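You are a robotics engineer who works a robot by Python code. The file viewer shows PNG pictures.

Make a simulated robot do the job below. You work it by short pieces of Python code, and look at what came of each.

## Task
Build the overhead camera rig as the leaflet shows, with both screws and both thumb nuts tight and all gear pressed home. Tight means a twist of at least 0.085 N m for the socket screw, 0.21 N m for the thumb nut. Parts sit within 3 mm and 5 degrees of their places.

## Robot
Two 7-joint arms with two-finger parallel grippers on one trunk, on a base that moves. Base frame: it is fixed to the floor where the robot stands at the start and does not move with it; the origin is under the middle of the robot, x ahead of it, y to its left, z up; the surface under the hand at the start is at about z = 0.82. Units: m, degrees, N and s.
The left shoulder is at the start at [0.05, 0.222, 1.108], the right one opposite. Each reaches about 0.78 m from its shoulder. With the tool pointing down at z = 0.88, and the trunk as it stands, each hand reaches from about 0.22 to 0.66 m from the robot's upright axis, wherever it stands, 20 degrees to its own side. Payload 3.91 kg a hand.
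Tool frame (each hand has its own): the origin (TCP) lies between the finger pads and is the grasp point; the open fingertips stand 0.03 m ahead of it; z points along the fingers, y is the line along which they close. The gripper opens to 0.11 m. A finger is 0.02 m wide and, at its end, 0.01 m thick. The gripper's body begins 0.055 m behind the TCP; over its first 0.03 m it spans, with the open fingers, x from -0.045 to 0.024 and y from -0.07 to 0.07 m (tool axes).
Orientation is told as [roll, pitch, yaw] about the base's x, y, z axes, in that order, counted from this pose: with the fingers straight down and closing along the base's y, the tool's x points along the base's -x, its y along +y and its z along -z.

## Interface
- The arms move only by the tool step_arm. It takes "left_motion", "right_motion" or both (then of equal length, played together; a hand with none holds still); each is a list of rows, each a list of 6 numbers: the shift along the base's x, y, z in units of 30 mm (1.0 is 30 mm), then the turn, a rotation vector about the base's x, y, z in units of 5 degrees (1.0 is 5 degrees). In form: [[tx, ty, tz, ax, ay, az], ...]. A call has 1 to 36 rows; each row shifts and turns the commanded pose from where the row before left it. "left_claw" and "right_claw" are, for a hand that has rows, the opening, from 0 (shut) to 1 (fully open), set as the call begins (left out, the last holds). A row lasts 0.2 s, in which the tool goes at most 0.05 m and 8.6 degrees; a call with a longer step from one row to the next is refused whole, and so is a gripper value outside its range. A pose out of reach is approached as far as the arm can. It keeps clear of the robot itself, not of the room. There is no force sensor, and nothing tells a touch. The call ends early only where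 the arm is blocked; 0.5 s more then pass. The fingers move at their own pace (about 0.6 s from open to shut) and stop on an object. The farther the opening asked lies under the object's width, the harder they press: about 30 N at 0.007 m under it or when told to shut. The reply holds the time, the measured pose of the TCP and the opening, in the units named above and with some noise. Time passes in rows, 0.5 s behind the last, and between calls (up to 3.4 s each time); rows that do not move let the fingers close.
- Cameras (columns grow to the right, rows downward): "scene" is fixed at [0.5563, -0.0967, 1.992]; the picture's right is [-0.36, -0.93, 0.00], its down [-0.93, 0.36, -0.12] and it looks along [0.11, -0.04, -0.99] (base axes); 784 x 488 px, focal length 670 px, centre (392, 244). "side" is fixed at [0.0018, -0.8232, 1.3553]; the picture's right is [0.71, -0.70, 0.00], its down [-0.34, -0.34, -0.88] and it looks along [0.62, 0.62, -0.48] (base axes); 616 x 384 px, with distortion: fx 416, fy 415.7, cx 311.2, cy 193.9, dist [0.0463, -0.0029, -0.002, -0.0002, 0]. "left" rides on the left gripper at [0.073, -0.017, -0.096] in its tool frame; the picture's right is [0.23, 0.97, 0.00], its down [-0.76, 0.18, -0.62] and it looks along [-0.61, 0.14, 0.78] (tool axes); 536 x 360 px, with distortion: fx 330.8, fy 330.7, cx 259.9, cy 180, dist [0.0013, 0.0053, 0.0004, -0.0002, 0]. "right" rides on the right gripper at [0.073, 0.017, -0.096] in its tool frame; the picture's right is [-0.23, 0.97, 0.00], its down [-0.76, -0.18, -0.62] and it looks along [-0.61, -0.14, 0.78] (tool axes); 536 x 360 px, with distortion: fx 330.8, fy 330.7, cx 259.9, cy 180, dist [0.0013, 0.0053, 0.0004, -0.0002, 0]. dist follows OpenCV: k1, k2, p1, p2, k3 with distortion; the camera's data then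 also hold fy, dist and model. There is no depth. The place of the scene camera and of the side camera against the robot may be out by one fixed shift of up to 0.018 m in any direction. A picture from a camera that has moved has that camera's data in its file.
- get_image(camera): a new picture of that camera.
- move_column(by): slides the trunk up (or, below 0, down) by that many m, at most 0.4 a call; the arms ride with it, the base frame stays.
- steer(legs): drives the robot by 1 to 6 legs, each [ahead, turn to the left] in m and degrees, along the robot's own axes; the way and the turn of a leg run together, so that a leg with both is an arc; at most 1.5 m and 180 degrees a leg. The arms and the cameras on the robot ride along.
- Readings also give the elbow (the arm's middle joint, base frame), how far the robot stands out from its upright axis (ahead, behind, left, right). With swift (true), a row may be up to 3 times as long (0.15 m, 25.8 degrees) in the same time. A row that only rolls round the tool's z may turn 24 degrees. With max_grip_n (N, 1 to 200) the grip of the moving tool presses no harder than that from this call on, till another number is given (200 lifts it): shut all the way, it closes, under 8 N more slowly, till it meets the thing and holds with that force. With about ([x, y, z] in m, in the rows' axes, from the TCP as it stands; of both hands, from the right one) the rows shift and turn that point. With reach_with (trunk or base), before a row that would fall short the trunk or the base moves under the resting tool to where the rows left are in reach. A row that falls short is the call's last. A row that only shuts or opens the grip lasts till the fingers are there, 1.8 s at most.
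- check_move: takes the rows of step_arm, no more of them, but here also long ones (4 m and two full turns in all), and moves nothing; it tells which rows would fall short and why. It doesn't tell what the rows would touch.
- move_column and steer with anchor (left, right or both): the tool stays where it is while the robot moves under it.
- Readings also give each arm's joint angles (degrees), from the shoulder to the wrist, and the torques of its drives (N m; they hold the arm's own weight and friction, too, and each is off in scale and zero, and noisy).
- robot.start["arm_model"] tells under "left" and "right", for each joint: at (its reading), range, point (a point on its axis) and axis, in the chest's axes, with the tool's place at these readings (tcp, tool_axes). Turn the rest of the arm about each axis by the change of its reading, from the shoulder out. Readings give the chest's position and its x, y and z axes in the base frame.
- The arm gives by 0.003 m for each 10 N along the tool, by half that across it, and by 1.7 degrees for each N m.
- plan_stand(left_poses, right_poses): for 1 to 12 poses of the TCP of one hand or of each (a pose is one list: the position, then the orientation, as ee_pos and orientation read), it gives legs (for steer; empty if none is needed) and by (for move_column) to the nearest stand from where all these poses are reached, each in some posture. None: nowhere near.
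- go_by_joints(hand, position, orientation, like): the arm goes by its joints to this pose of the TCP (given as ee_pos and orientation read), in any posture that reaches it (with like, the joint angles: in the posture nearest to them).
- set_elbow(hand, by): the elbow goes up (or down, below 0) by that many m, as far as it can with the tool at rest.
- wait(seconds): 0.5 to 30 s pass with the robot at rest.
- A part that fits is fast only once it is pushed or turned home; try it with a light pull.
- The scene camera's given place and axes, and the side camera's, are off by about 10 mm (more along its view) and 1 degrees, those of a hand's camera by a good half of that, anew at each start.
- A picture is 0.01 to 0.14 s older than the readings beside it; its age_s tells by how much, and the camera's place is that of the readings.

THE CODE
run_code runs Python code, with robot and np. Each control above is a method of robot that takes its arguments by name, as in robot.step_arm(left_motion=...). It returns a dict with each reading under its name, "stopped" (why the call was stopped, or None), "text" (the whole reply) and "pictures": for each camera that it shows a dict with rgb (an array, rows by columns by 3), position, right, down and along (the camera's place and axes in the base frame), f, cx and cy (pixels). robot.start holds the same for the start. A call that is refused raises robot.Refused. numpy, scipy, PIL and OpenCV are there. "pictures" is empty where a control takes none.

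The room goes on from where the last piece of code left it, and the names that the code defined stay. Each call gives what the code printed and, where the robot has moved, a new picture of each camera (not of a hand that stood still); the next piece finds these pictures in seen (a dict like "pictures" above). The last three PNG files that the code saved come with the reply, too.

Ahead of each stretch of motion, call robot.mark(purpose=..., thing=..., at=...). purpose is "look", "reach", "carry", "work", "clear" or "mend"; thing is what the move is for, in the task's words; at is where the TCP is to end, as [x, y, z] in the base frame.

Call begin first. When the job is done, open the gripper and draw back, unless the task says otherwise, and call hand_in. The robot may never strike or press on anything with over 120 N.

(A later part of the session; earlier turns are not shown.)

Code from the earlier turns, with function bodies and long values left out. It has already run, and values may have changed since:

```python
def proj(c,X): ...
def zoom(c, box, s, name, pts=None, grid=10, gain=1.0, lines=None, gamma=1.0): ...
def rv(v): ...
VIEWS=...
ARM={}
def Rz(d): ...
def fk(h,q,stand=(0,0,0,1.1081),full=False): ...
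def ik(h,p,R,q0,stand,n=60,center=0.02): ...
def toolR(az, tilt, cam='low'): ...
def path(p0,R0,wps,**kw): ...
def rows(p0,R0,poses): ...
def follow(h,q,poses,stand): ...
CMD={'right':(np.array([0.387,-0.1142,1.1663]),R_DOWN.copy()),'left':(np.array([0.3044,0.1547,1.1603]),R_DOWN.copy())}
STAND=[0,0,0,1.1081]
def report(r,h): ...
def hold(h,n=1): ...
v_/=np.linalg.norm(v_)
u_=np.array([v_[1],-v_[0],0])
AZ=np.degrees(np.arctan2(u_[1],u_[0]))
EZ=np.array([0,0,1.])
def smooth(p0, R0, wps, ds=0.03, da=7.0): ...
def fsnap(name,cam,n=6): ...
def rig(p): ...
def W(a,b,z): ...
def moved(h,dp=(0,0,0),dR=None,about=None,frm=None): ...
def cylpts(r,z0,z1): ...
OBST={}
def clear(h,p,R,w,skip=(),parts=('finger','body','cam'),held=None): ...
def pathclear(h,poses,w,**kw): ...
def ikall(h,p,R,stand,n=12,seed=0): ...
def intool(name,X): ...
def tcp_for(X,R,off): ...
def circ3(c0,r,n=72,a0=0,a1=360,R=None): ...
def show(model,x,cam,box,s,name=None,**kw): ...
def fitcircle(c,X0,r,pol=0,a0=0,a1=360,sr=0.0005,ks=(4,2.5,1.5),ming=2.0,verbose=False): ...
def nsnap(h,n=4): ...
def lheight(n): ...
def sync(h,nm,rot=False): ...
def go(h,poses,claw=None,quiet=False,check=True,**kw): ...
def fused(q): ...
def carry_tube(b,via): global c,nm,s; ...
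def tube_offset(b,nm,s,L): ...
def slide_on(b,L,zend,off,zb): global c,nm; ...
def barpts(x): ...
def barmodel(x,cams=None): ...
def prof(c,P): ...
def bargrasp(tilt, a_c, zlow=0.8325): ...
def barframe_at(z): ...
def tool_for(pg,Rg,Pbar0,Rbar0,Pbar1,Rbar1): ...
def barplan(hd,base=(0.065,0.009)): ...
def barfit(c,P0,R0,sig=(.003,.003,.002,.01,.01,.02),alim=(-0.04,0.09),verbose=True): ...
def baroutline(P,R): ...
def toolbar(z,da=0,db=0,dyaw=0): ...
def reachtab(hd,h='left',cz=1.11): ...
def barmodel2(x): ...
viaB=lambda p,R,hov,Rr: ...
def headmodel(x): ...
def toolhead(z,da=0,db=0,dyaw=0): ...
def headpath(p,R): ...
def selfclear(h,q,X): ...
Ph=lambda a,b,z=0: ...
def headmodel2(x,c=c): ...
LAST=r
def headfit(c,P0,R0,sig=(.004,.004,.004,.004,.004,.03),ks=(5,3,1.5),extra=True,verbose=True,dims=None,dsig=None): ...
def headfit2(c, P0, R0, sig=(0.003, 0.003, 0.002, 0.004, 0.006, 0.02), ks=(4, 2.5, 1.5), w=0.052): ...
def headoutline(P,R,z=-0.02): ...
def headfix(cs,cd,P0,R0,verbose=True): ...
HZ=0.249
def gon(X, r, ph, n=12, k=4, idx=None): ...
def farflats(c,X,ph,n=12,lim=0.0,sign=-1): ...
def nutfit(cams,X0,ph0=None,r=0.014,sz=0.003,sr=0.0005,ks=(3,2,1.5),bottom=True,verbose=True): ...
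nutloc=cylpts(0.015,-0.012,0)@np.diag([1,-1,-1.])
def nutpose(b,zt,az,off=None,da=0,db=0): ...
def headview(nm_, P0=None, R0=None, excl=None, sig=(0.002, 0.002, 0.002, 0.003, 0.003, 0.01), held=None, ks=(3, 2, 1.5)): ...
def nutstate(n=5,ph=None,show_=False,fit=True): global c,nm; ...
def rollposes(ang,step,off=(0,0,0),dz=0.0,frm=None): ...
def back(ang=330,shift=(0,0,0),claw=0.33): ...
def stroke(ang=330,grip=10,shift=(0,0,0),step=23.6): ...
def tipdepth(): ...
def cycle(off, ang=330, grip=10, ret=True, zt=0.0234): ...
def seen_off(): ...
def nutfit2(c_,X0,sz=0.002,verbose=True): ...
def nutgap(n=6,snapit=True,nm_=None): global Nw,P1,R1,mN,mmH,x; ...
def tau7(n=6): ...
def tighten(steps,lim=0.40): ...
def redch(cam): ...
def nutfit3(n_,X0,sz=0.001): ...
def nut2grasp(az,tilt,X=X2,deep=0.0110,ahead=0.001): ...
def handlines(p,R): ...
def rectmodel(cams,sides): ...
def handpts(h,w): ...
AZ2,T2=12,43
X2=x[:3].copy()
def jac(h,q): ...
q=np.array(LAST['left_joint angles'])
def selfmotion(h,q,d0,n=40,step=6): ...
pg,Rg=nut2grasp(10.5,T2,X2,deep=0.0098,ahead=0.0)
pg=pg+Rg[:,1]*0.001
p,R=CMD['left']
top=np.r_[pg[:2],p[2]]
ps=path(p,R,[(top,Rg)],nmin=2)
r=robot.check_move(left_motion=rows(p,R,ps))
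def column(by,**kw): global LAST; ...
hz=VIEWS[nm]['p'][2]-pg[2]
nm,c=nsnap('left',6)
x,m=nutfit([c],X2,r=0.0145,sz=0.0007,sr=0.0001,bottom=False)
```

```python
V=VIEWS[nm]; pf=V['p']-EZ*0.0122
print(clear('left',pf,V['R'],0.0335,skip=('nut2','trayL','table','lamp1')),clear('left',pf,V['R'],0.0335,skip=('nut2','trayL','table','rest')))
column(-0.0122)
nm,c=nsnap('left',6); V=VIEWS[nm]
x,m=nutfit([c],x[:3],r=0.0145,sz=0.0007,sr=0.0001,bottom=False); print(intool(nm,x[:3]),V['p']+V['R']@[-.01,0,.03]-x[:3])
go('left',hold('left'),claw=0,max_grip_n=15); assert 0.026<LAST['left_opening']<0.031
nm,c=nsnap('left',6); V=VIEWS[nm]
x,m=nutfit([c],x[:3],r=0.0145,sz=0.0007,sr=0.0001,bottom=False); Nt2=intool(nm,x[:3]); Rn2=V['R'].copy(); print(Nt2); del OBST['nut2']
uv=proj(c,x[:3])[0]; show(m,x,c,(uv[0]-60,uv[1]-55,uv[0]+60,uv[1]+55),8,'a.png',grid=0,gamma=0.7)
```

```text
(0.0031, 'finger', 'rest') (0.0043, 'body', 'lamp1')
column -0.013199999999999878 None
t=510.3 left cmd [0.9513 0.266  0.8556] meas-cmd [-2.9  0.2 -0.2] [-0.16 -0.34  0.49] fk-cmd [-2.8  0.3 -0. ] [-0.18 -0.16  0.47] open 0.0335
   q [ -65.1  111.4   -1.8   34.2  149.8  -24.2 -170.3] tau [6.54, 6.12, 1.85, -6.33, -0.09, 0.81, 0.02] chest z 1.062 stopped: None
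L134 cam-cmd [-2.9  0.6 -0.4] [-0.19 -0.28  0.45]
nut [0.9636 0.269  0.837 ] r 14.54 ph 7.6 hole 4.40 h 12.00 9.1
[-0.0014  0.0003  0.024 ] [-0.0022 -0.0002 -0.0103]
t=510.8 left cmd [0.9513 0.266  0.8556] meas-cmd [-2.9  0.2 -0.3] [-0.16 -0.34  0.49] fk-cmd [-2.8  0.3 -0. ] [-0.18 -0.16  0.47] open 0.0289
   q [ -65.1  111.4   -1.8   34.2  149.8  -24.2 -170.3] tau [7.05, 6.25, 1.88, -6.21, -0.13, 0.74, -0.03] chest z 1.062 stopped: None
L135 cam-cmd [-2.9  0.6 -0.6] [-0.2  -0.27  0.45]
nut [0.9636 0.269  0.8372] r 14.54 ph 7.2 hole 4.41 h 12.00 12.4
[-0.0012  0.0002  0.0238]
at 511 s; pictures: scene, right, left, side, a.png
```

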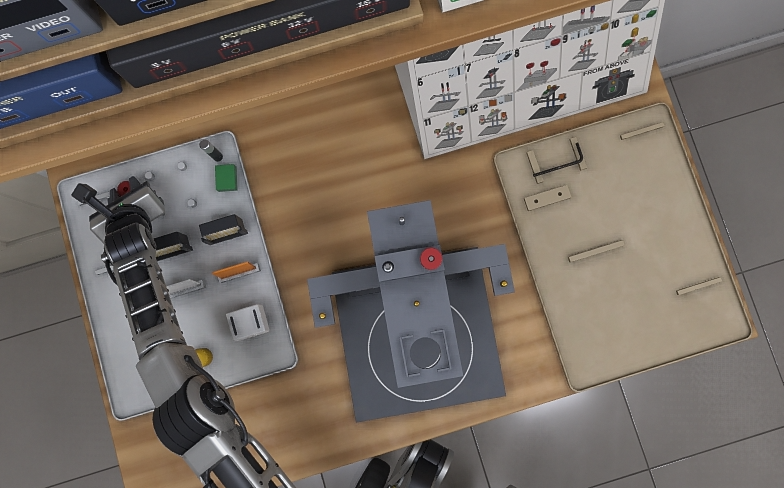

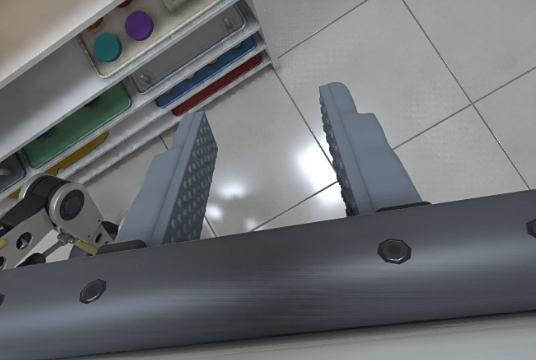

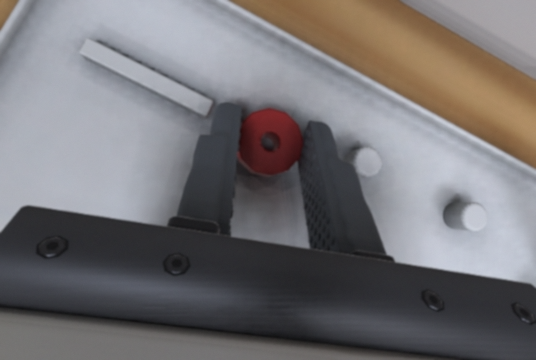

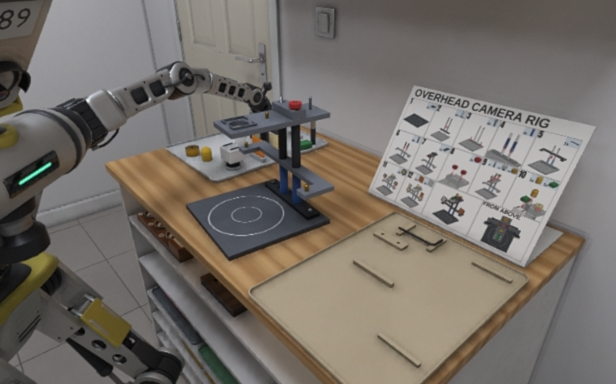

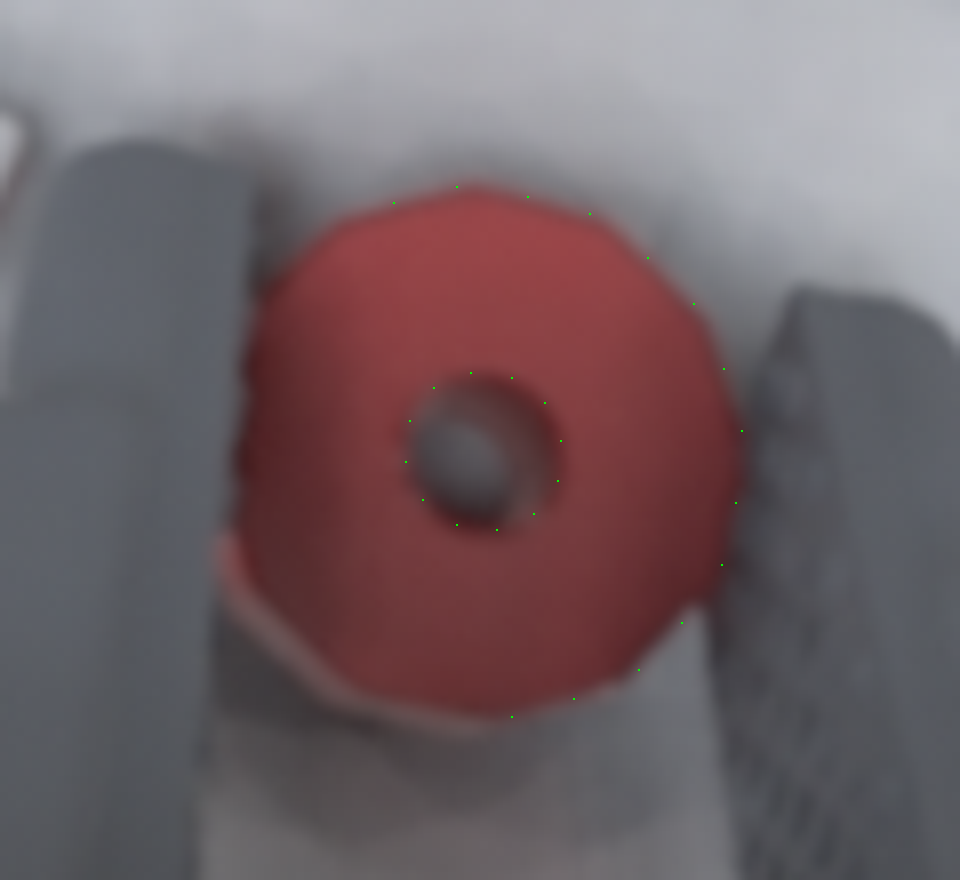

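```python
Nt2[1]=0.0001
tl=np.degrees(np.arccos(-Rn2[2,2])); print(tl)
def nut2pose(zt,az=-15,da=-0.0008,db=0.0303):
    R=toolR(az,tl,'up'); return tcp_for(W(da,db,zt),R,Nt2),R
p,R=CMD['left']; hov,Rv=nut2pose(0.263+0.013+0.008)
held2=Nt2+(cylpts(0.015,-0.013,0))@toolR(0,tl,'up')
ps=smooth(p,R,[(p+EZ*0.03,R),(p+[-0.04,-0.02,0.10],R),(np.array([0.74,0.07,1.11]),toolR(-3,tl,'up')),(hov+v_*0.06+EZ*0.015,Rv),(hov,Rv)],ds=0.036)
cl=pathclear('left',ps[1:],0.029,held=held2,skip=('trayL','table','rest')); print(len(ps),cl); assert cl[0][0]>0.006
robot.mark(purpose='carry',thing='thumb nut',at=[float(v) for v in nut2pose(0.2677)[0]])
go('left',ps)
nm,c=nsnap('left',6); V=VIEWS[nm]; Nw=V['p']+V['R']@Nt2; print(rig(Nw))
x,m=nutfit([c],Nw,r=0.0145,sz=0.0005,sr=0.0001,bottom=False); print(intool(nm,x[:3]))
P1,R1,mm=headview(nm,W(-0.0006,0,HZ-0.0003),Rz(AZ+180),held=held2,excl=[cylpts(0.0155,HZ,HZ+0.014)+W(0,-0.03,0)],sig=(.002,.002,.002,.005,.005,.01),ks=(4,2.5,1.5))
print('nut over head',(x[:3]-P1)@R1)
show(*mm,(60,0,536,260),3.2,'a.png',grid=0,gamma=0.7,pts=proj(c,[W(-0.0008,0.0303,0.263)]))
cd=fsnap('Dx','side',10); zoom(cd,(255,65,325,125),15,'b.png',grid=5,gamma=0.8)
```

```text
43.217507417615934
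18 ((0.0105, 'held', 'rodL'), 16)
t=514.9 left cmd [ 0.6261 -0.1051  1.1335] meas-cmd [-4.  -0.5 -0.4] [-0.23 -0.02  0.69] fk-cmd [-2.8  1.1  1.4] [-0.25 -0.02  0.6 ] open 0.0288
   q [  -4.3  134.7   23.8  112.6   95.1  -72.6 -102.8] tau [6.78, 5.0, 4.3, -4.85, -0.87, 0.26, -0.07] chest z 1.0652 stopped: None
L136 cam-cmd [-2.5  2.3  0.3] [-0.19 -0.08  0.57]
[ -4.02  30.64 284.47]
nut [ 0.6379 -0.1083  1.1158] r 14.50 ph 11.8 hole 4.37 h 12.00 10.1
[-0.0012  0.0002  0.0237]
fit n 58 / 58 inl 57 med 0.10 sd [0.14 0.27 0.64 6.33 4.71 3.13]
head in view [ -1.     0.9  250.74] [-0.21  0.48  0.08]
nut over head [ 0.0033 -0.0295  0.0339]
at 515 s; pictures: scene, left, side, a.png, b.png
```

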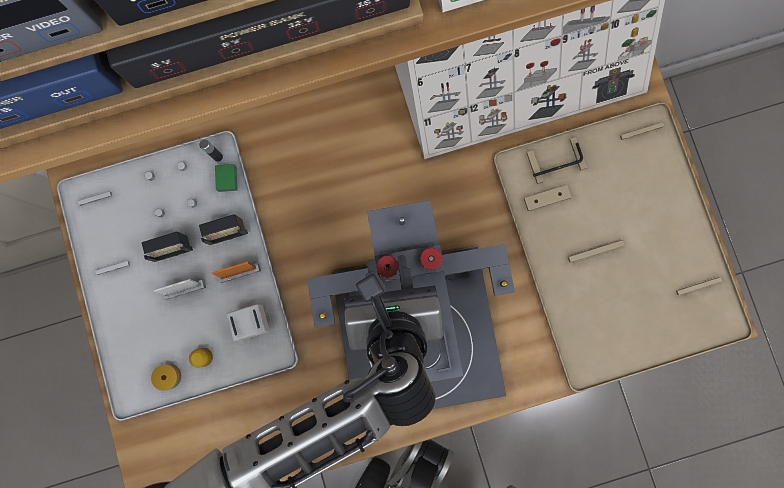

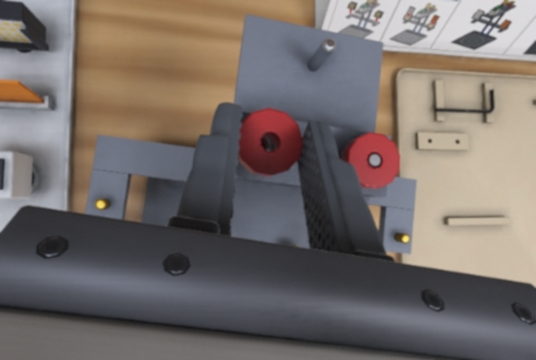

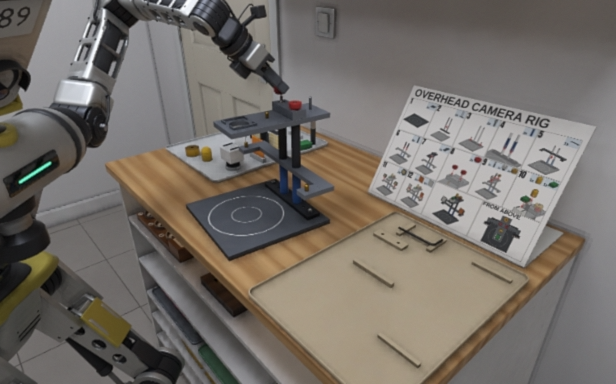

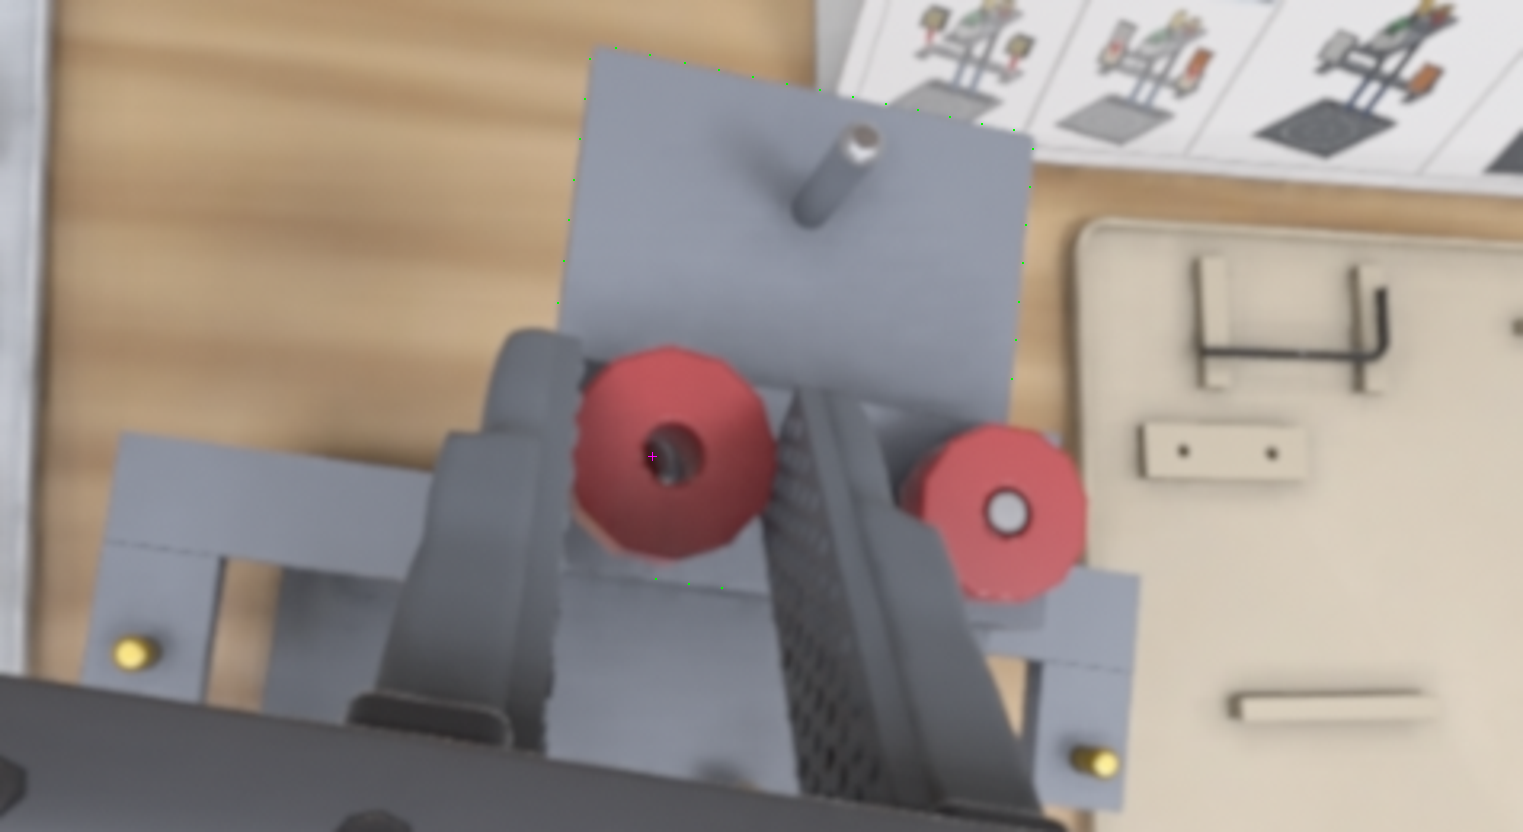

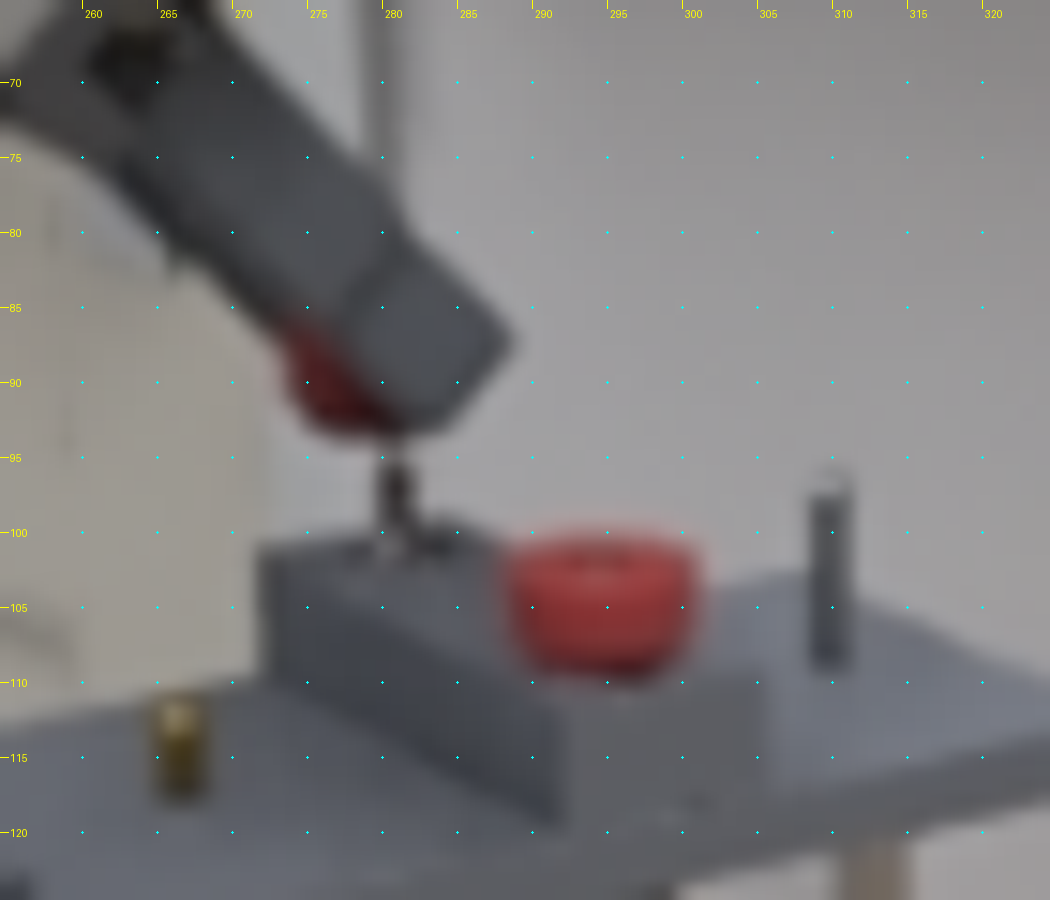

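```python
def leftstud(c):
    X,r_,m_,x_=fitcircle(c,W(-0.0007,-0.0297,0.2632),0.003,ks=(4,2.5,1.5),sr=0.0002,ming=2); return X+v_*0.060,r_
Sx,r_=leftstud(c); print(rig(Sx),r_,rig(P1+R1@[0,-0.03,0]),rig(x[:3]))
d=((Sx+P1+R1@[0,-0.03,0])/2-x[:3])*[1,1,0]; print(d)
dR=rv(np.radians([0.2,0.05,0]))
go('left',path(*CMD['left'],[moved('left',d-EZ*0.0055,dR,about=x[:3])],ds=0.003))
nm,c=nsnap('left',6); V=VIEWS[nm]; Nw=V['p']+V['R']@Nt2
x,m=nutfit([c],Nw,r=0.0145,sz=0.0005,sr=0.0001,bottom=False); Sx,r_=leftstud(c)
P1,R1,mm=headview(nm,P1,R1,held=held2,excl=[cylpts(0.0155,HZ,HZ+0.014)+W(0,-0.03,0)],sig=(.002,.002,.001,.003,.003,.01),ks=(4,2.5,1.5))
print(rig(Sx),rig(P1+R1@[0,-0.03,0]),rig(x[:3]))
zoom(c,(225,95,420,200),7,'a.png',grid=0,gamma=0.6,lines=[proj(c,circ3(Sx,0.003,30,0,359)),proj(c,circ3(Sx-v_*0.06,0.003,30,0,359))])
```

```text
[ -1.04  29.85 263.2 ] 0.0030592264715947077 [ -1.04  30.9  250.58] [ -4.07  30.53 284.48]
[ 0.0029 -0.0008 -0.    ]
t=515.8 left cmd [ 0.6291 -0.1059  1.128 ] meas-cmd [-1.3 -0.1 -0.2] [-0.43 -0.08  0.69] fk-cmd [-2.2  0.6  2.5] [-0.64 -0.13  0.59] open 0.0288
   q [  -4.9  134.5   23.4  112.6   94.3  -71.8 -102.4] tau [6.21, 5.08, 4.69, -5.29, -0.85, 0.26, -0.04] chest z 1.0652 stopped: None
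L137 cam-cmd [-3.4  1.   0.7] [-0.49 -0.04  0.59]
nut [ 0.6417 -0.1095  1.1109] r 14.51 ph 12.4 hole 4.35 h 12.00 11.5
fit n 63 / 65 inl 60 med 0.12 sd [0.1  0.21 0.36 2.72 2.95 2.58]
head in view [ -0.35   0.75 250.82] [-0.22  0.58  0.11]
[ -0.43  29.55 263.2 ] [ -0.42  30.75 250.64] [ -0.03  30.09 279.58]
at 516 s; pictures: scene, left, side, a.png
```

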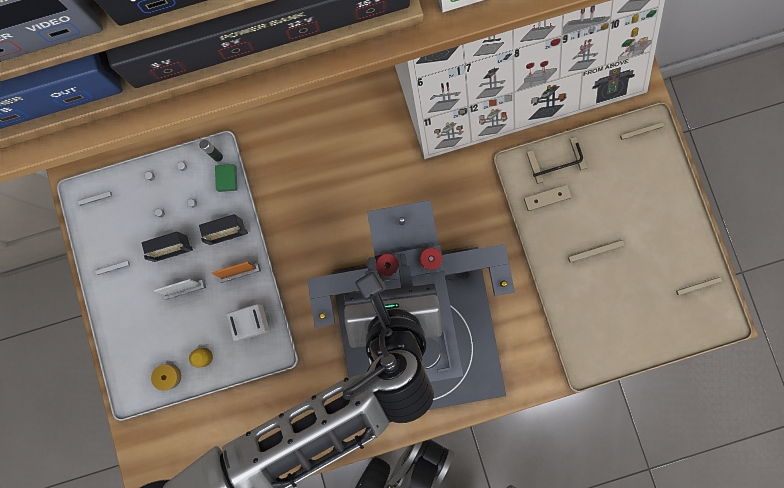

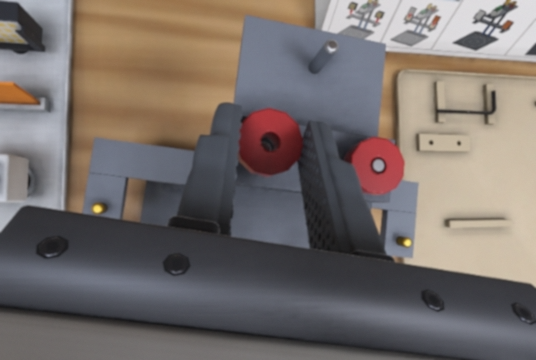

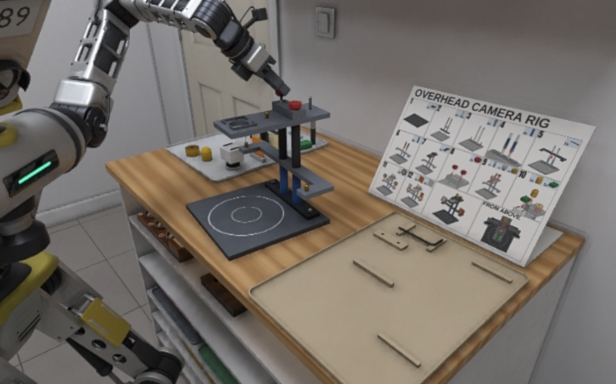

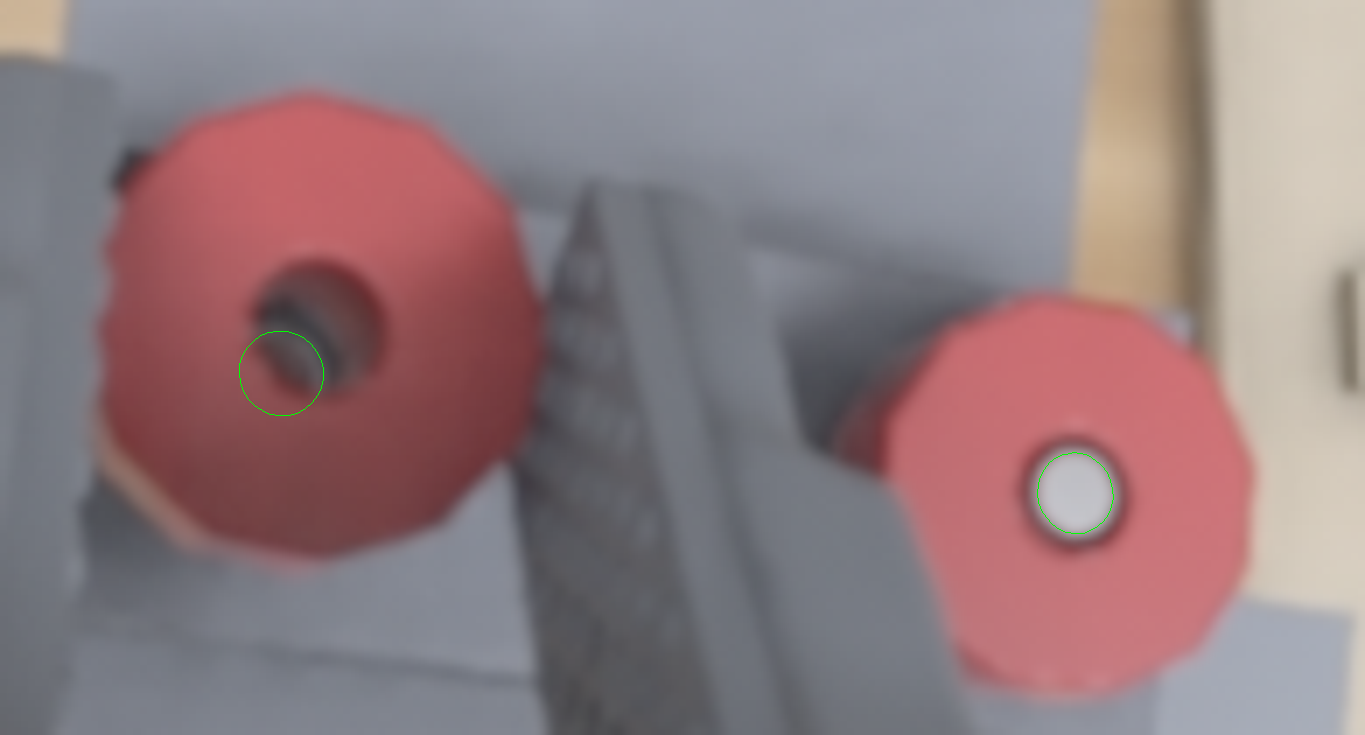

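```python
go('left',path(*CMD['left'],[moved('left',-u_*0.0003-EZ*0.0122)],ds=0.0022))
nm,c=nsnap('left',8); V=VIEWS[nm]; Nw=V['p']+V['R']@Nt2
x,m=nutfit([c],Nw,r=0.0145,sz=0.001,sr=0.0001,bottom=False); Sx,r_=leftstud(c); print(intool(nm,x[:3]))
P1,R1,mm=headview(nm,P1,R1,held=held2,excl=[cylpts(0.0155,HZ,HZ+0.014)+W(0,-0.03,0)],sig=(.002,.002,.001,.003,.003,.01),ks=(4,2.5,1.5))
print(rig(Sx),rig(P1+R1@[0,-0.03,0]),rig(x[:3]))
zoom(c,(225,95,420,200),7,'a.png',grid=0,gamma=0.6)
cd=fsnap('Dx','side',10); zoom(cd,(255,65,325,125),15,'b.png',grid=5,gamma=0.8)
```

```text
t=517.2 left cmd [ 0.6288 -0.1058  1.1158] meas-cmd [-3.3 -0.6  2.3] [-0.46 -0.17  0.59] fk-cmd [-2.4  0.8  2.9] [-0.36 -0.23  0.55] open 0.0284
   q [  -5.4  134.1   22.6  114.3   92.7  -71.  -100.7] tau [5.15, 4.76, 3.42, -3.73, -0.29, 0.31, 0.07] chest z 1.0653 stopped: None
L138 cam-cmd [-2.7  2.4  0.6] [-0.45 -0.3   0.67]
nut [ 0.6408 -0.1091  1.0995] r 14.48 ph 13.0 hole 4.27 h 12.00 11.0
[-0.0014  0.0002  0.0238]
fit n 64 / 68 inl 57 med 0.17 sd [0.13 0.22 0.34 3.08 2.66 2.7 ]
head in view [ -0.73   1.14 250.73] [-0.16  0.52 -0.13]
[ -0.79  29.8  263.2 ] [ -0.66  31.14 250.59] [ -1.01  30.27 268.19]
at 517 s; pictures: scene, left, side, a.png, b.png
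```

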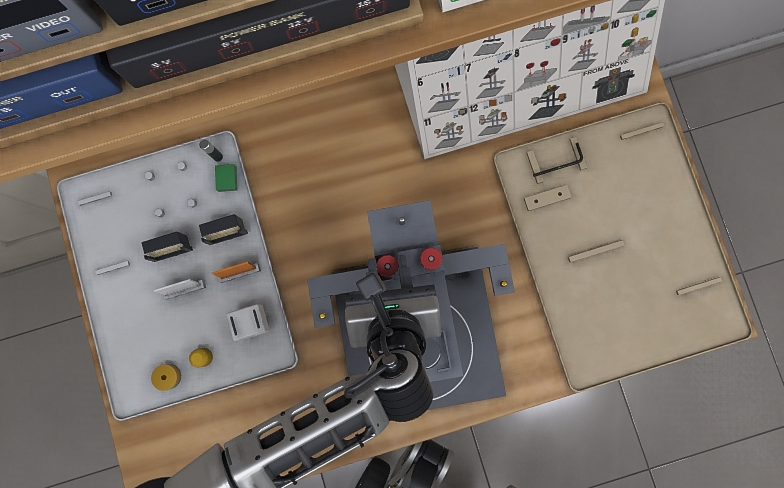

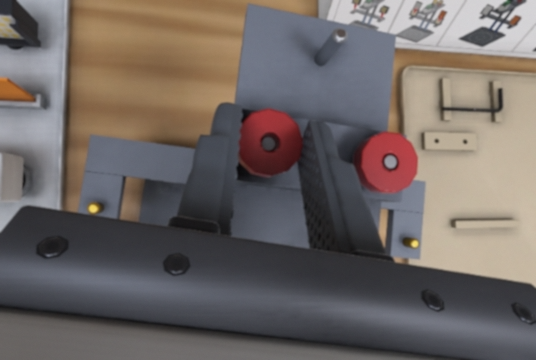

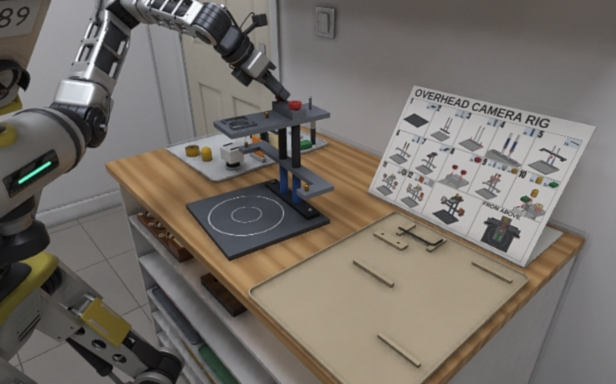

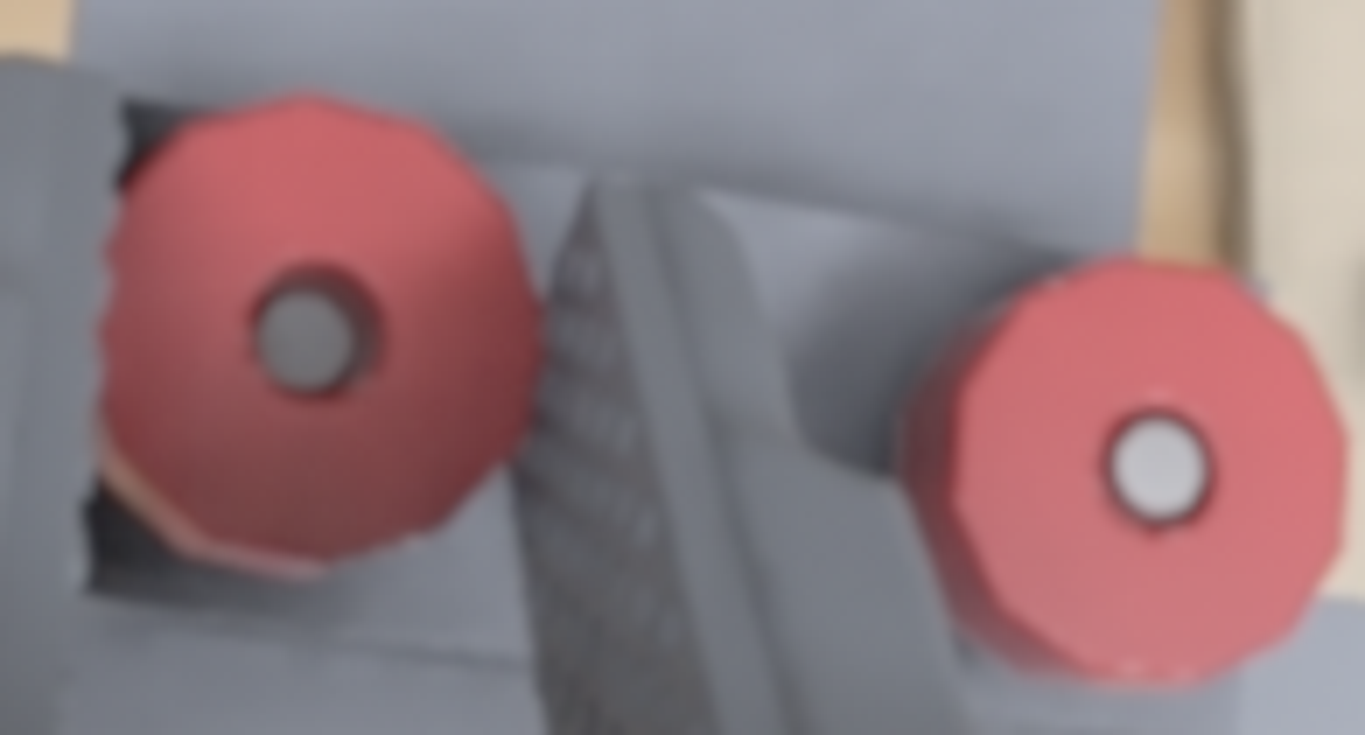

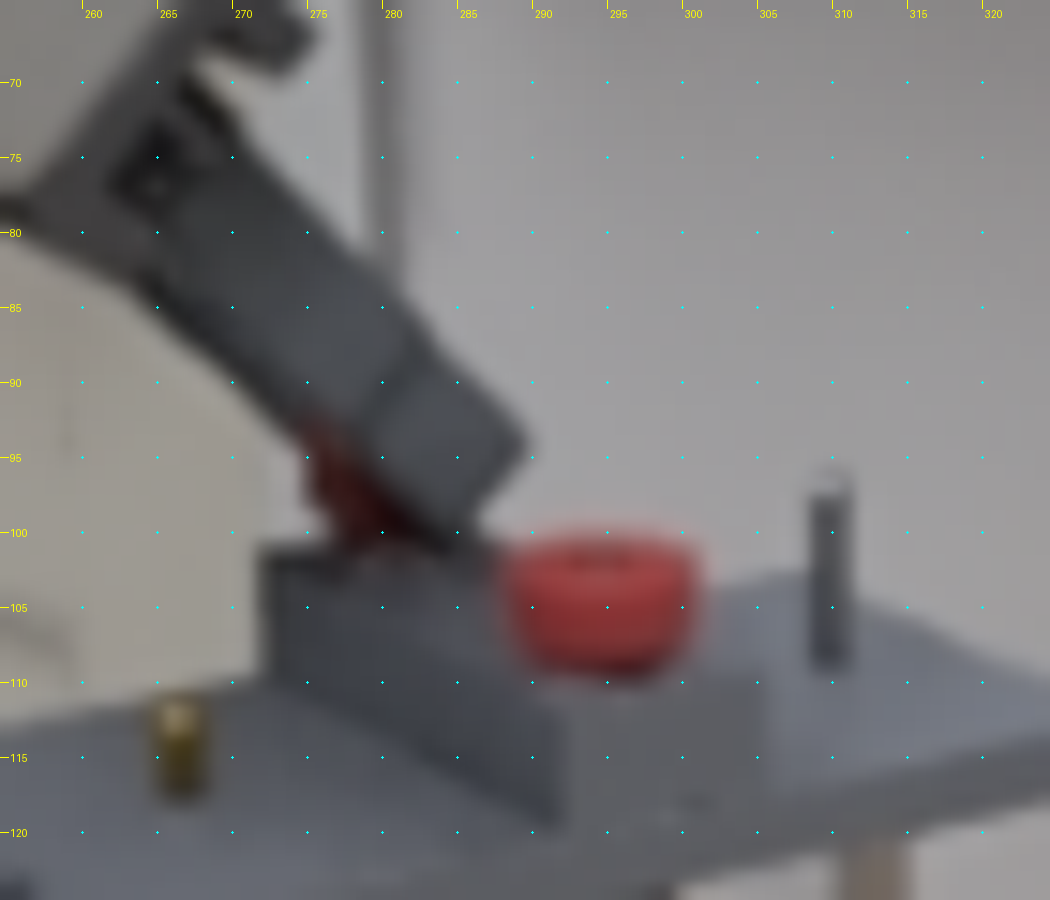

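```python
XN=x[:3].copy(); phN=np.degrees(x[4])%30
sync('left',nm,rot=True); CMD['left']=(CMD['left'][0]-EZ*0.001,CMD['left'][1]); p,R=CMD['left']
az0=np.degrees(np.arctan2(R[1,2],R[0,2])); ps=hold('left'); n=7
off0=R.T@(XN-p); off1=np.array([0,0,0.0235])
for s_ in np.arange(1,n+1)/n:
    Rr=toolR(az0+(20-az0)*s_,tl*(1-s_),'up'); ps.append((tcp_for(XN+EZ*0.003*np.sin(np.pi*s_),Rr,off0+(off1-off0)*s_),Rr))
azT=270+phN
ps+=rollposes(azT-20,23.6,frm=ps[-1])
print(az0,azT,[clear('left',pp,RR,0.038,skip=('rodL',))[0] for pp,RR in ps])
Q,E=follow('left',np.array(LAST['left_joint angles']),ps,STAND); print(E.max(),np.round(Q[-1]))
print(robot.check_move(left_motion=rows(p,R,ps))['text'][:300])
```

```text
-14.573736831737573 283.0211351505249 [0.0079, 0.0094, 0.0109, 0.012, 0.0127, 0.013, 0.0129, 0.0127, 0.0127, 0.0127, 0.0127, 0.0127, 0.0127, 0.0127, 0.0127, 0.0127, 0.0127, 0.0127, 0.0127, 0.0127]
0.0001972217627645534 [-26. 142.  28.  71. 135. -96. 162.]
every row is in reach
at 517 s; pictures: scene, side
```

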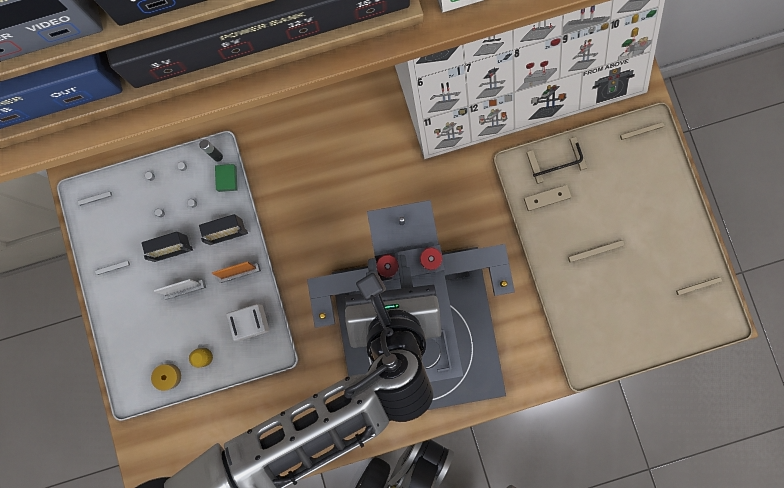

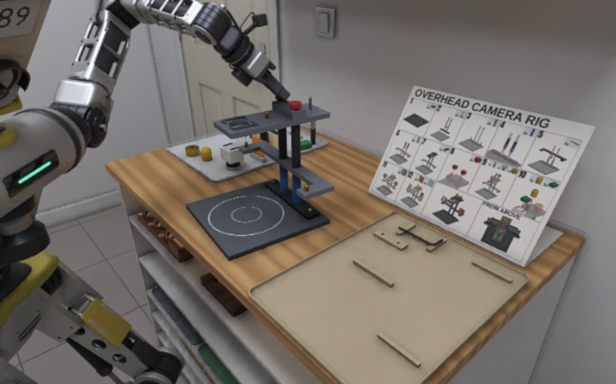

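```python
robot.mark(purpose='work',thing='thumb nut',at=[float(v) for v in ps[-1][0]])
go('left',ps,claw=0.35,check=False)
Nt=np.array([0,0,0.0235]); exR=[cylpts(0.0155,HZ,HZ+0.014)+W(0,-0.03,0)]
def nutlook(n=6):
    global nm,c,x,P1,R1,m
    nm,c=nsnap('left',n); V=VIEWS[nm]; x,m=nutfit3(nm,V['p']+V['R']@Nt,sz=0.002); off=intool(nm,x[:3])
    P1,R1,mm=headview(nm,W(-0.0007,0,HZ),Rz(AZ+180),held=off+nutloc,excl=exR,sig=(.002,.002,.002,.005,.005,.01),ks=(5,3,1.5)); g=(x[:3]-P1)@R1
    lag=(np.degrees(x[3])-np.degrees(np.arctan2(V['R'][1,0],V['R'][0,0]))+15)%30-15; print('nut over head',g,'lag %.1f'%lag,'J7',LAST['left_joint angles'][6]); return off,g,lag
off,g,lag=nutlook()
show(m,x,m(x)[0][0],(200,60,350,200),7,'a.png',grid=0,gamma=0.7)
```

```text
t=521.9 left cmd [ 0.6408 -0.1091  1.123 ] meas-cmd [ 2.  -1.4 -0.4] [ 0.41 -0.01  0.18] fk-cmd [ 1.7 -0.6  0.9] [ 0.39 -0.03  0.23] open 0.0381
   q [-27.4 140.7  29.9  70.9 133.6 -96.8 163.2] tau [10.03, 5.23, 4.15, -4.84, -0.09, -0.04, -0.04] chest z 1.0655 stopped: None
L139 cam-cmd [ 1.8  1.  -1.1] [0.34 0.04 0.17]
nut [ -1.64  31.73 267.18] in tool [-0.0022  0.0017  0.0244] ph 13.7 lag 0.5 [(np.float64(0.27), np.float64(13.7)), (np.float64(0.28), np.float64(13.5)), (np.float64(0.28), np.float64(13.5)), (np.float64(0.32), np.float64(11.4)), (np.float64(0.34), np.float64(18.9)), (np.float64(0.37), np.float64(5.8))]
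fit n 82 / 83 inl 82 med 0.11 sd [0.09 0.19 0.28 5.02 1.68 1.38]
head in view [ -0.57   0.8  249.05] [0.27 0.23 0.43]
nut over head [ 0.0009 -0.031   0.018 ] lag 0.5 J7 163.2
at 522 s; pictures: scene, left, side, a.png
```

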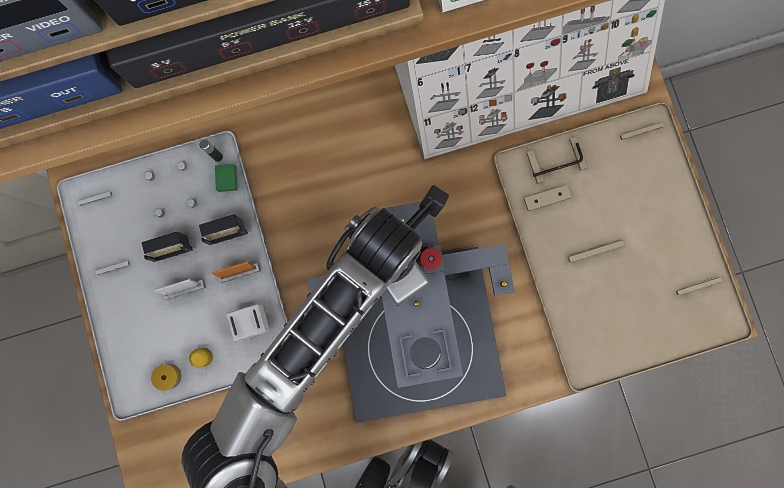

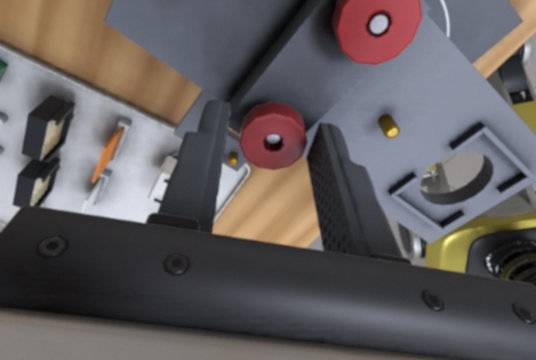

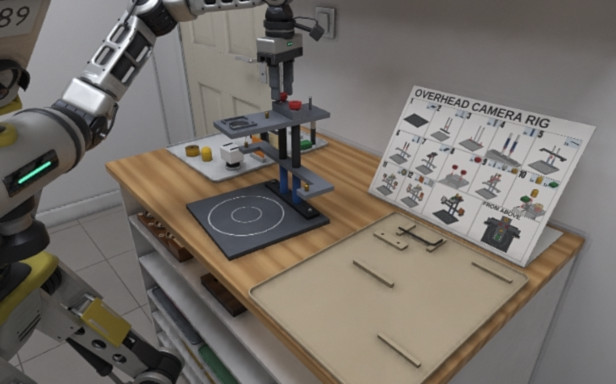

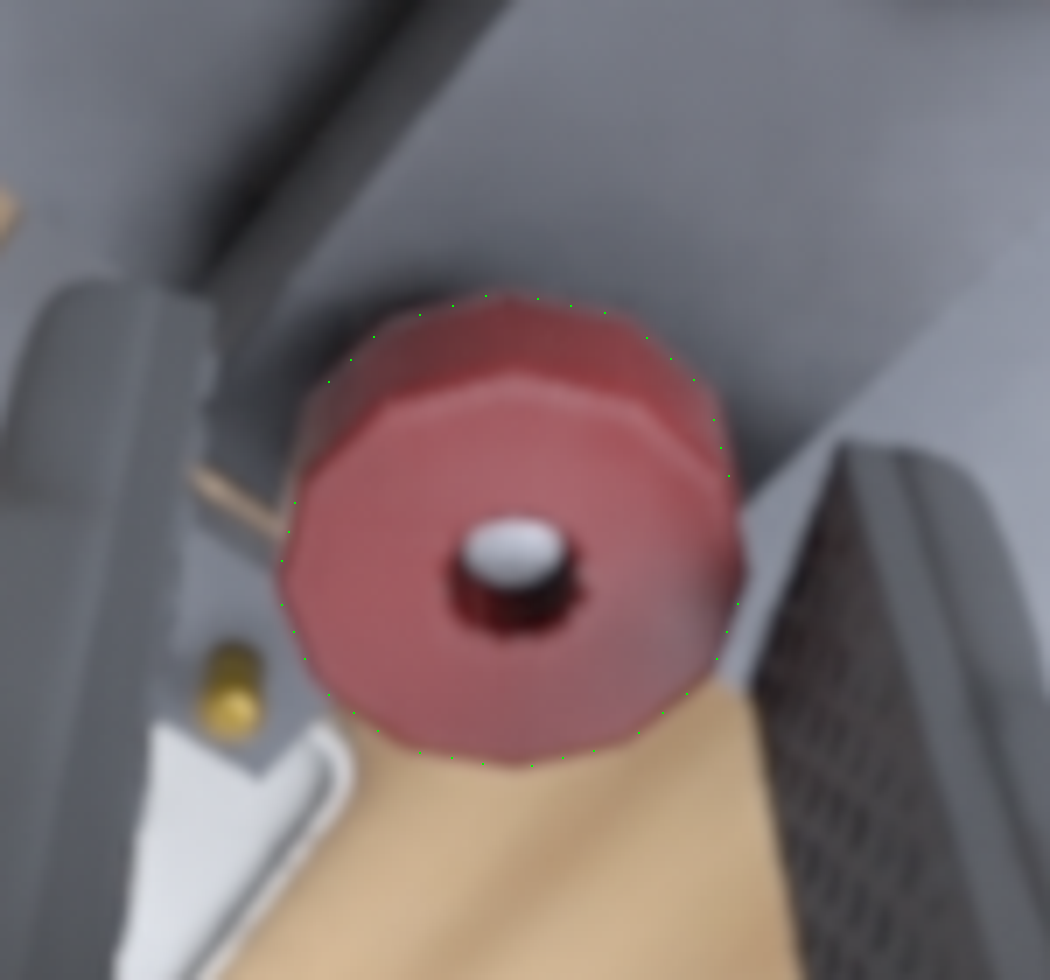

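```python
def nutlook(n=6):
    global nm,c,x,P1,R1,m
    nm,c=nsnap('left',n); V=VIEWS[nm]; x,m=nutfit3(nm,V['p']+V['R']@Nt,sz=0.002); off=intool(nm,x[:3])
    P1,R1,mm=headview(nm,W(-0.0007,0,HZ),Rz(AZ+180),held=off+nutloc,excl=exR,sig=(.002,.002,.002,.005,.005,.01),ks=(5,3,1.5))
    S0=P1+R1@[0,BN,0]; d=x[:3]-c['position']; t=(S0-c['position'])[:2]@d[:2]/(d[:2]@d[:2]); X=c['position']+d*(0.3+0.7*t)
    g=(X-P1)@R1; off=intool(nm,X)
    lag=(np.degrees(x[3])-np.degrees(np.arctan2(V['R'][1,0],V['R'][0,0]))+15)%30-15; print('=> nut over head',g,'in tool',off,'lag %.1f'%lag,'J7',LAST['left_joint angles'][6]); return off,g,lag
BN=-0.030
off,g,lag=nutlook()
R=CMD['left'][1]; sh=R@np.array([off[0],off[1]-0.0001,off[2]-0.0222]); sync('left',nm) if False else None
go('left',path(*CMD['left'],[moved('left',sh)],nmin=2),quiet=True)
a=moved('left',-EZ*0.0018)
ps=hold('left')+[a]+rollposes(-330,23.6,frm=a)
go('left',ps,claw=0,max_grip_n=12,check=False)
back(330,EZ*0.0005); off,g,lag=nutlook()
```

```text
L140 cam-cmd [ 1.8  1.  -1.1] [0.34 0.04 0.17]
nut [ -1.67  31.77 267.08] in tool [-0.0023  0.0017  0.0245] ph 13.7 lag 0.5 [(np.float64(0.27), np.float64(13.7)), (np.float64(0.28), np.float64(13.8)), (np.float64(0.28), np.float64(13.6)), (np.float64(0.32), np.float64(12.5)), (np.float64(0.33), np.float64(17.8)), (np.float64(0.39), np.float64(3.8))]
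fit n 82 / 83 inl 82 med 0.10 sd [0.09 0.19 0.28 5.02 1.68 1.37]
head in view [ -0.58   0.8  249.01] [0.28 0.24 0.44]
=> nut over head [ 0.0004 -0.0304  0.0193] in tool [-0.0014  0.0014  0.0231] lag 0.5 J7 163.2
t=526.7 left cmd [ 0.6392 -0.1081  1.1204] meas-cmd [ 1.4 -1.3 -2.1] [ 0.21 -0.08 -0.12] fk-cmd [ 1.3 -0.5  0.8] [ 0.24 -0.02 -0.04] open 0.029
   q [ -41.4  129.9   60.6   72.2  115.1 -108.6 -157.9] tau [8.63, 4.73, 4.91, -2.41, 0.0, 0.03, -0.03] chest z 1.0654 stopped: None
L141 cam-cmd [ 0.2 -1.  -0.9] [ 0.23  0.07 -0.14]
nut [ -1.82  30.99 265.74] in tool [-0.0007 -0.0004  0.0231] ph 14.8 lag 1.8 [(np.float64(0.28), np.float64(14.8)), (np.float64(0.28), np.float64(14.1)), (np.float64(0.29), np.float64(14.3)), (np.float64(0.3), np.float64(14.3)), (np.float64(0.33), np.float64(15.0)), (np.float64(0.4), np.float64(0.2))]
fit n 79 / 81 inl 78 med 0.08 sd [0.08 0.17 0.27 4.26 1.56 1.3 ]
head in view [ -0.94   0.22 248.59] [0.14 0.2  0.31]
=> nut over head [ 0.0003 -0.0302  0.0183] in tool [-0.     -0.0006  0.0219] lag 1.8 J7 162.4
at 531 s; pictures: scene, side
```

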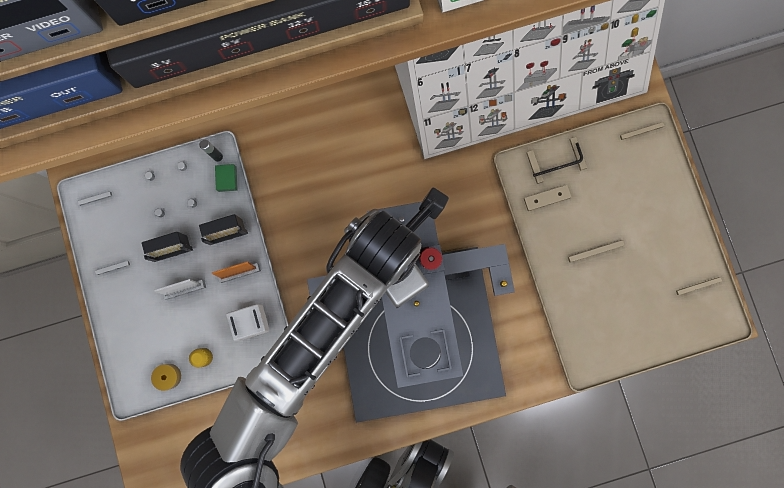

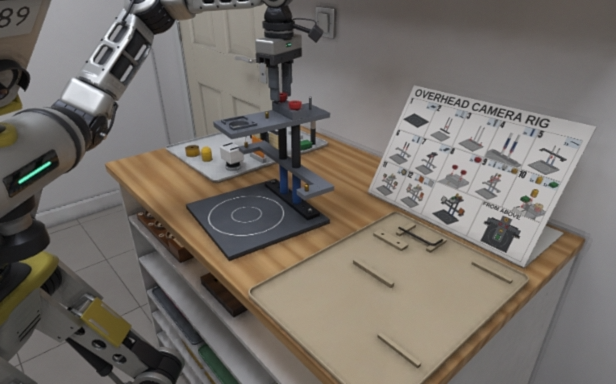

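```python
for i in range(3):
    cycle(off*[0.8,0.8,1],zt=0.0215,grip=12); off,g,lag=nutlook()
    assert np.abs(off[:2]).max()<0.003
zoom(c,(200,60,350,200),7,'a.png',grid=0,gamma=0.7)
```

```text
stroke end t 535.2 J7 -158.3 tau7 0.01 open 0.0292
L142 cam-cmd [ 1.8  0.2 -1.1] [ 0.33  0.13 -0.2 ]
nut [ -2.4   31.29 264.53] in tool [-0.001   0.0006  0.0228] ph 15.0 lag 2.1 [(np.float64(0.24), np.float64(15.0)), (np.float64(0.26), np.float64(14.8)), (np.float64(0.26), np.float64(15.1)), (np.float64(0.27), np.float64(15.5)), (np.float64(0.3), np.float64(14.3)), (np.float64(0.4), np.float64(26.4))]
fit n 78 / 80 inl 77 med 0.09 sd [0.08 0.17 0.26 4.33 1.55 1.36]
head in view [ -1.39   0.3  248.98] [0.13 0.22 0.38]
=> nut over head [ 0.0003 -0.0303  0.0169] in tool [-0.0001  0.0003  0.0214] lag 2.1 J7 162.7
stroke end t 544.2 J7 -157.9 tau7 0.02 open 0.0289
L143 cam-cmd [-0.   2.  -0.5] [0.33 0.05 0.02]
nut [ -2.27  32.04 262.99] in tool [-0.0004  0.0003  0.0233] ph 14.7 lag 1.6 [(np.float64(0.26), np.float64(14.7)), (np.float64(0.27), np.float64(14.5)), (np.float64(0.28), np.float64(15.0)), (np.float64(0.28), np.float64(14.8)), (np.float64(0.29), np.float64(14.6)), (np.float64(0.4), np.float64(29.3))]
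fit n 81 / 81 inl 77 med 0.12 sd [0.08 0.19 0.26 4.88 1.6  1.47]
head in view [ -1.23   1.11 248.42] [0.19 0.21 0.45]
=> nut over head [ 0.0003 -0.0303  0.0158] in tool [0.0004 0.0001 0.022 ] lag 1.6 J7 163.1
stroke end t 552.6 J7 -157.7 tau7 0.01 open 0.0286
L144 cam-cmd [ 0.8 -0.2  0.2] [ 0.22 -0.11 -0.16]
nut [ -1.5  31.7 262.1] in tool [-0.0014 -0.      0.023 ] ph 13.5 lag 0.7 [(np.float64(0.24), np.float64(13.5)), (np.float64(0.26), np.float64(13.8)), (np.float64(0.26), np.float64(13.8)), (np.float64(0.27), np.float64(14.9)), (np.float64(0.29), np.float64(12.9)), (np.float64(0.38), np.float64(0.3))]
fit n 78 / 78 inl 75 med 0.09 sd [0.09 0.21 0.28 5.77 1.75 1.52]
head in view [ -0.54   0.77 248.42] [0.25 0.17 0.46]
=> nut over head [ 0.0002 -0.0304  0.0149] in tool [-0.0006 -0.0002  0.0217] lag 0.7 J7 163.5
at 557 s; pictures: scene, left, side, a.png
```

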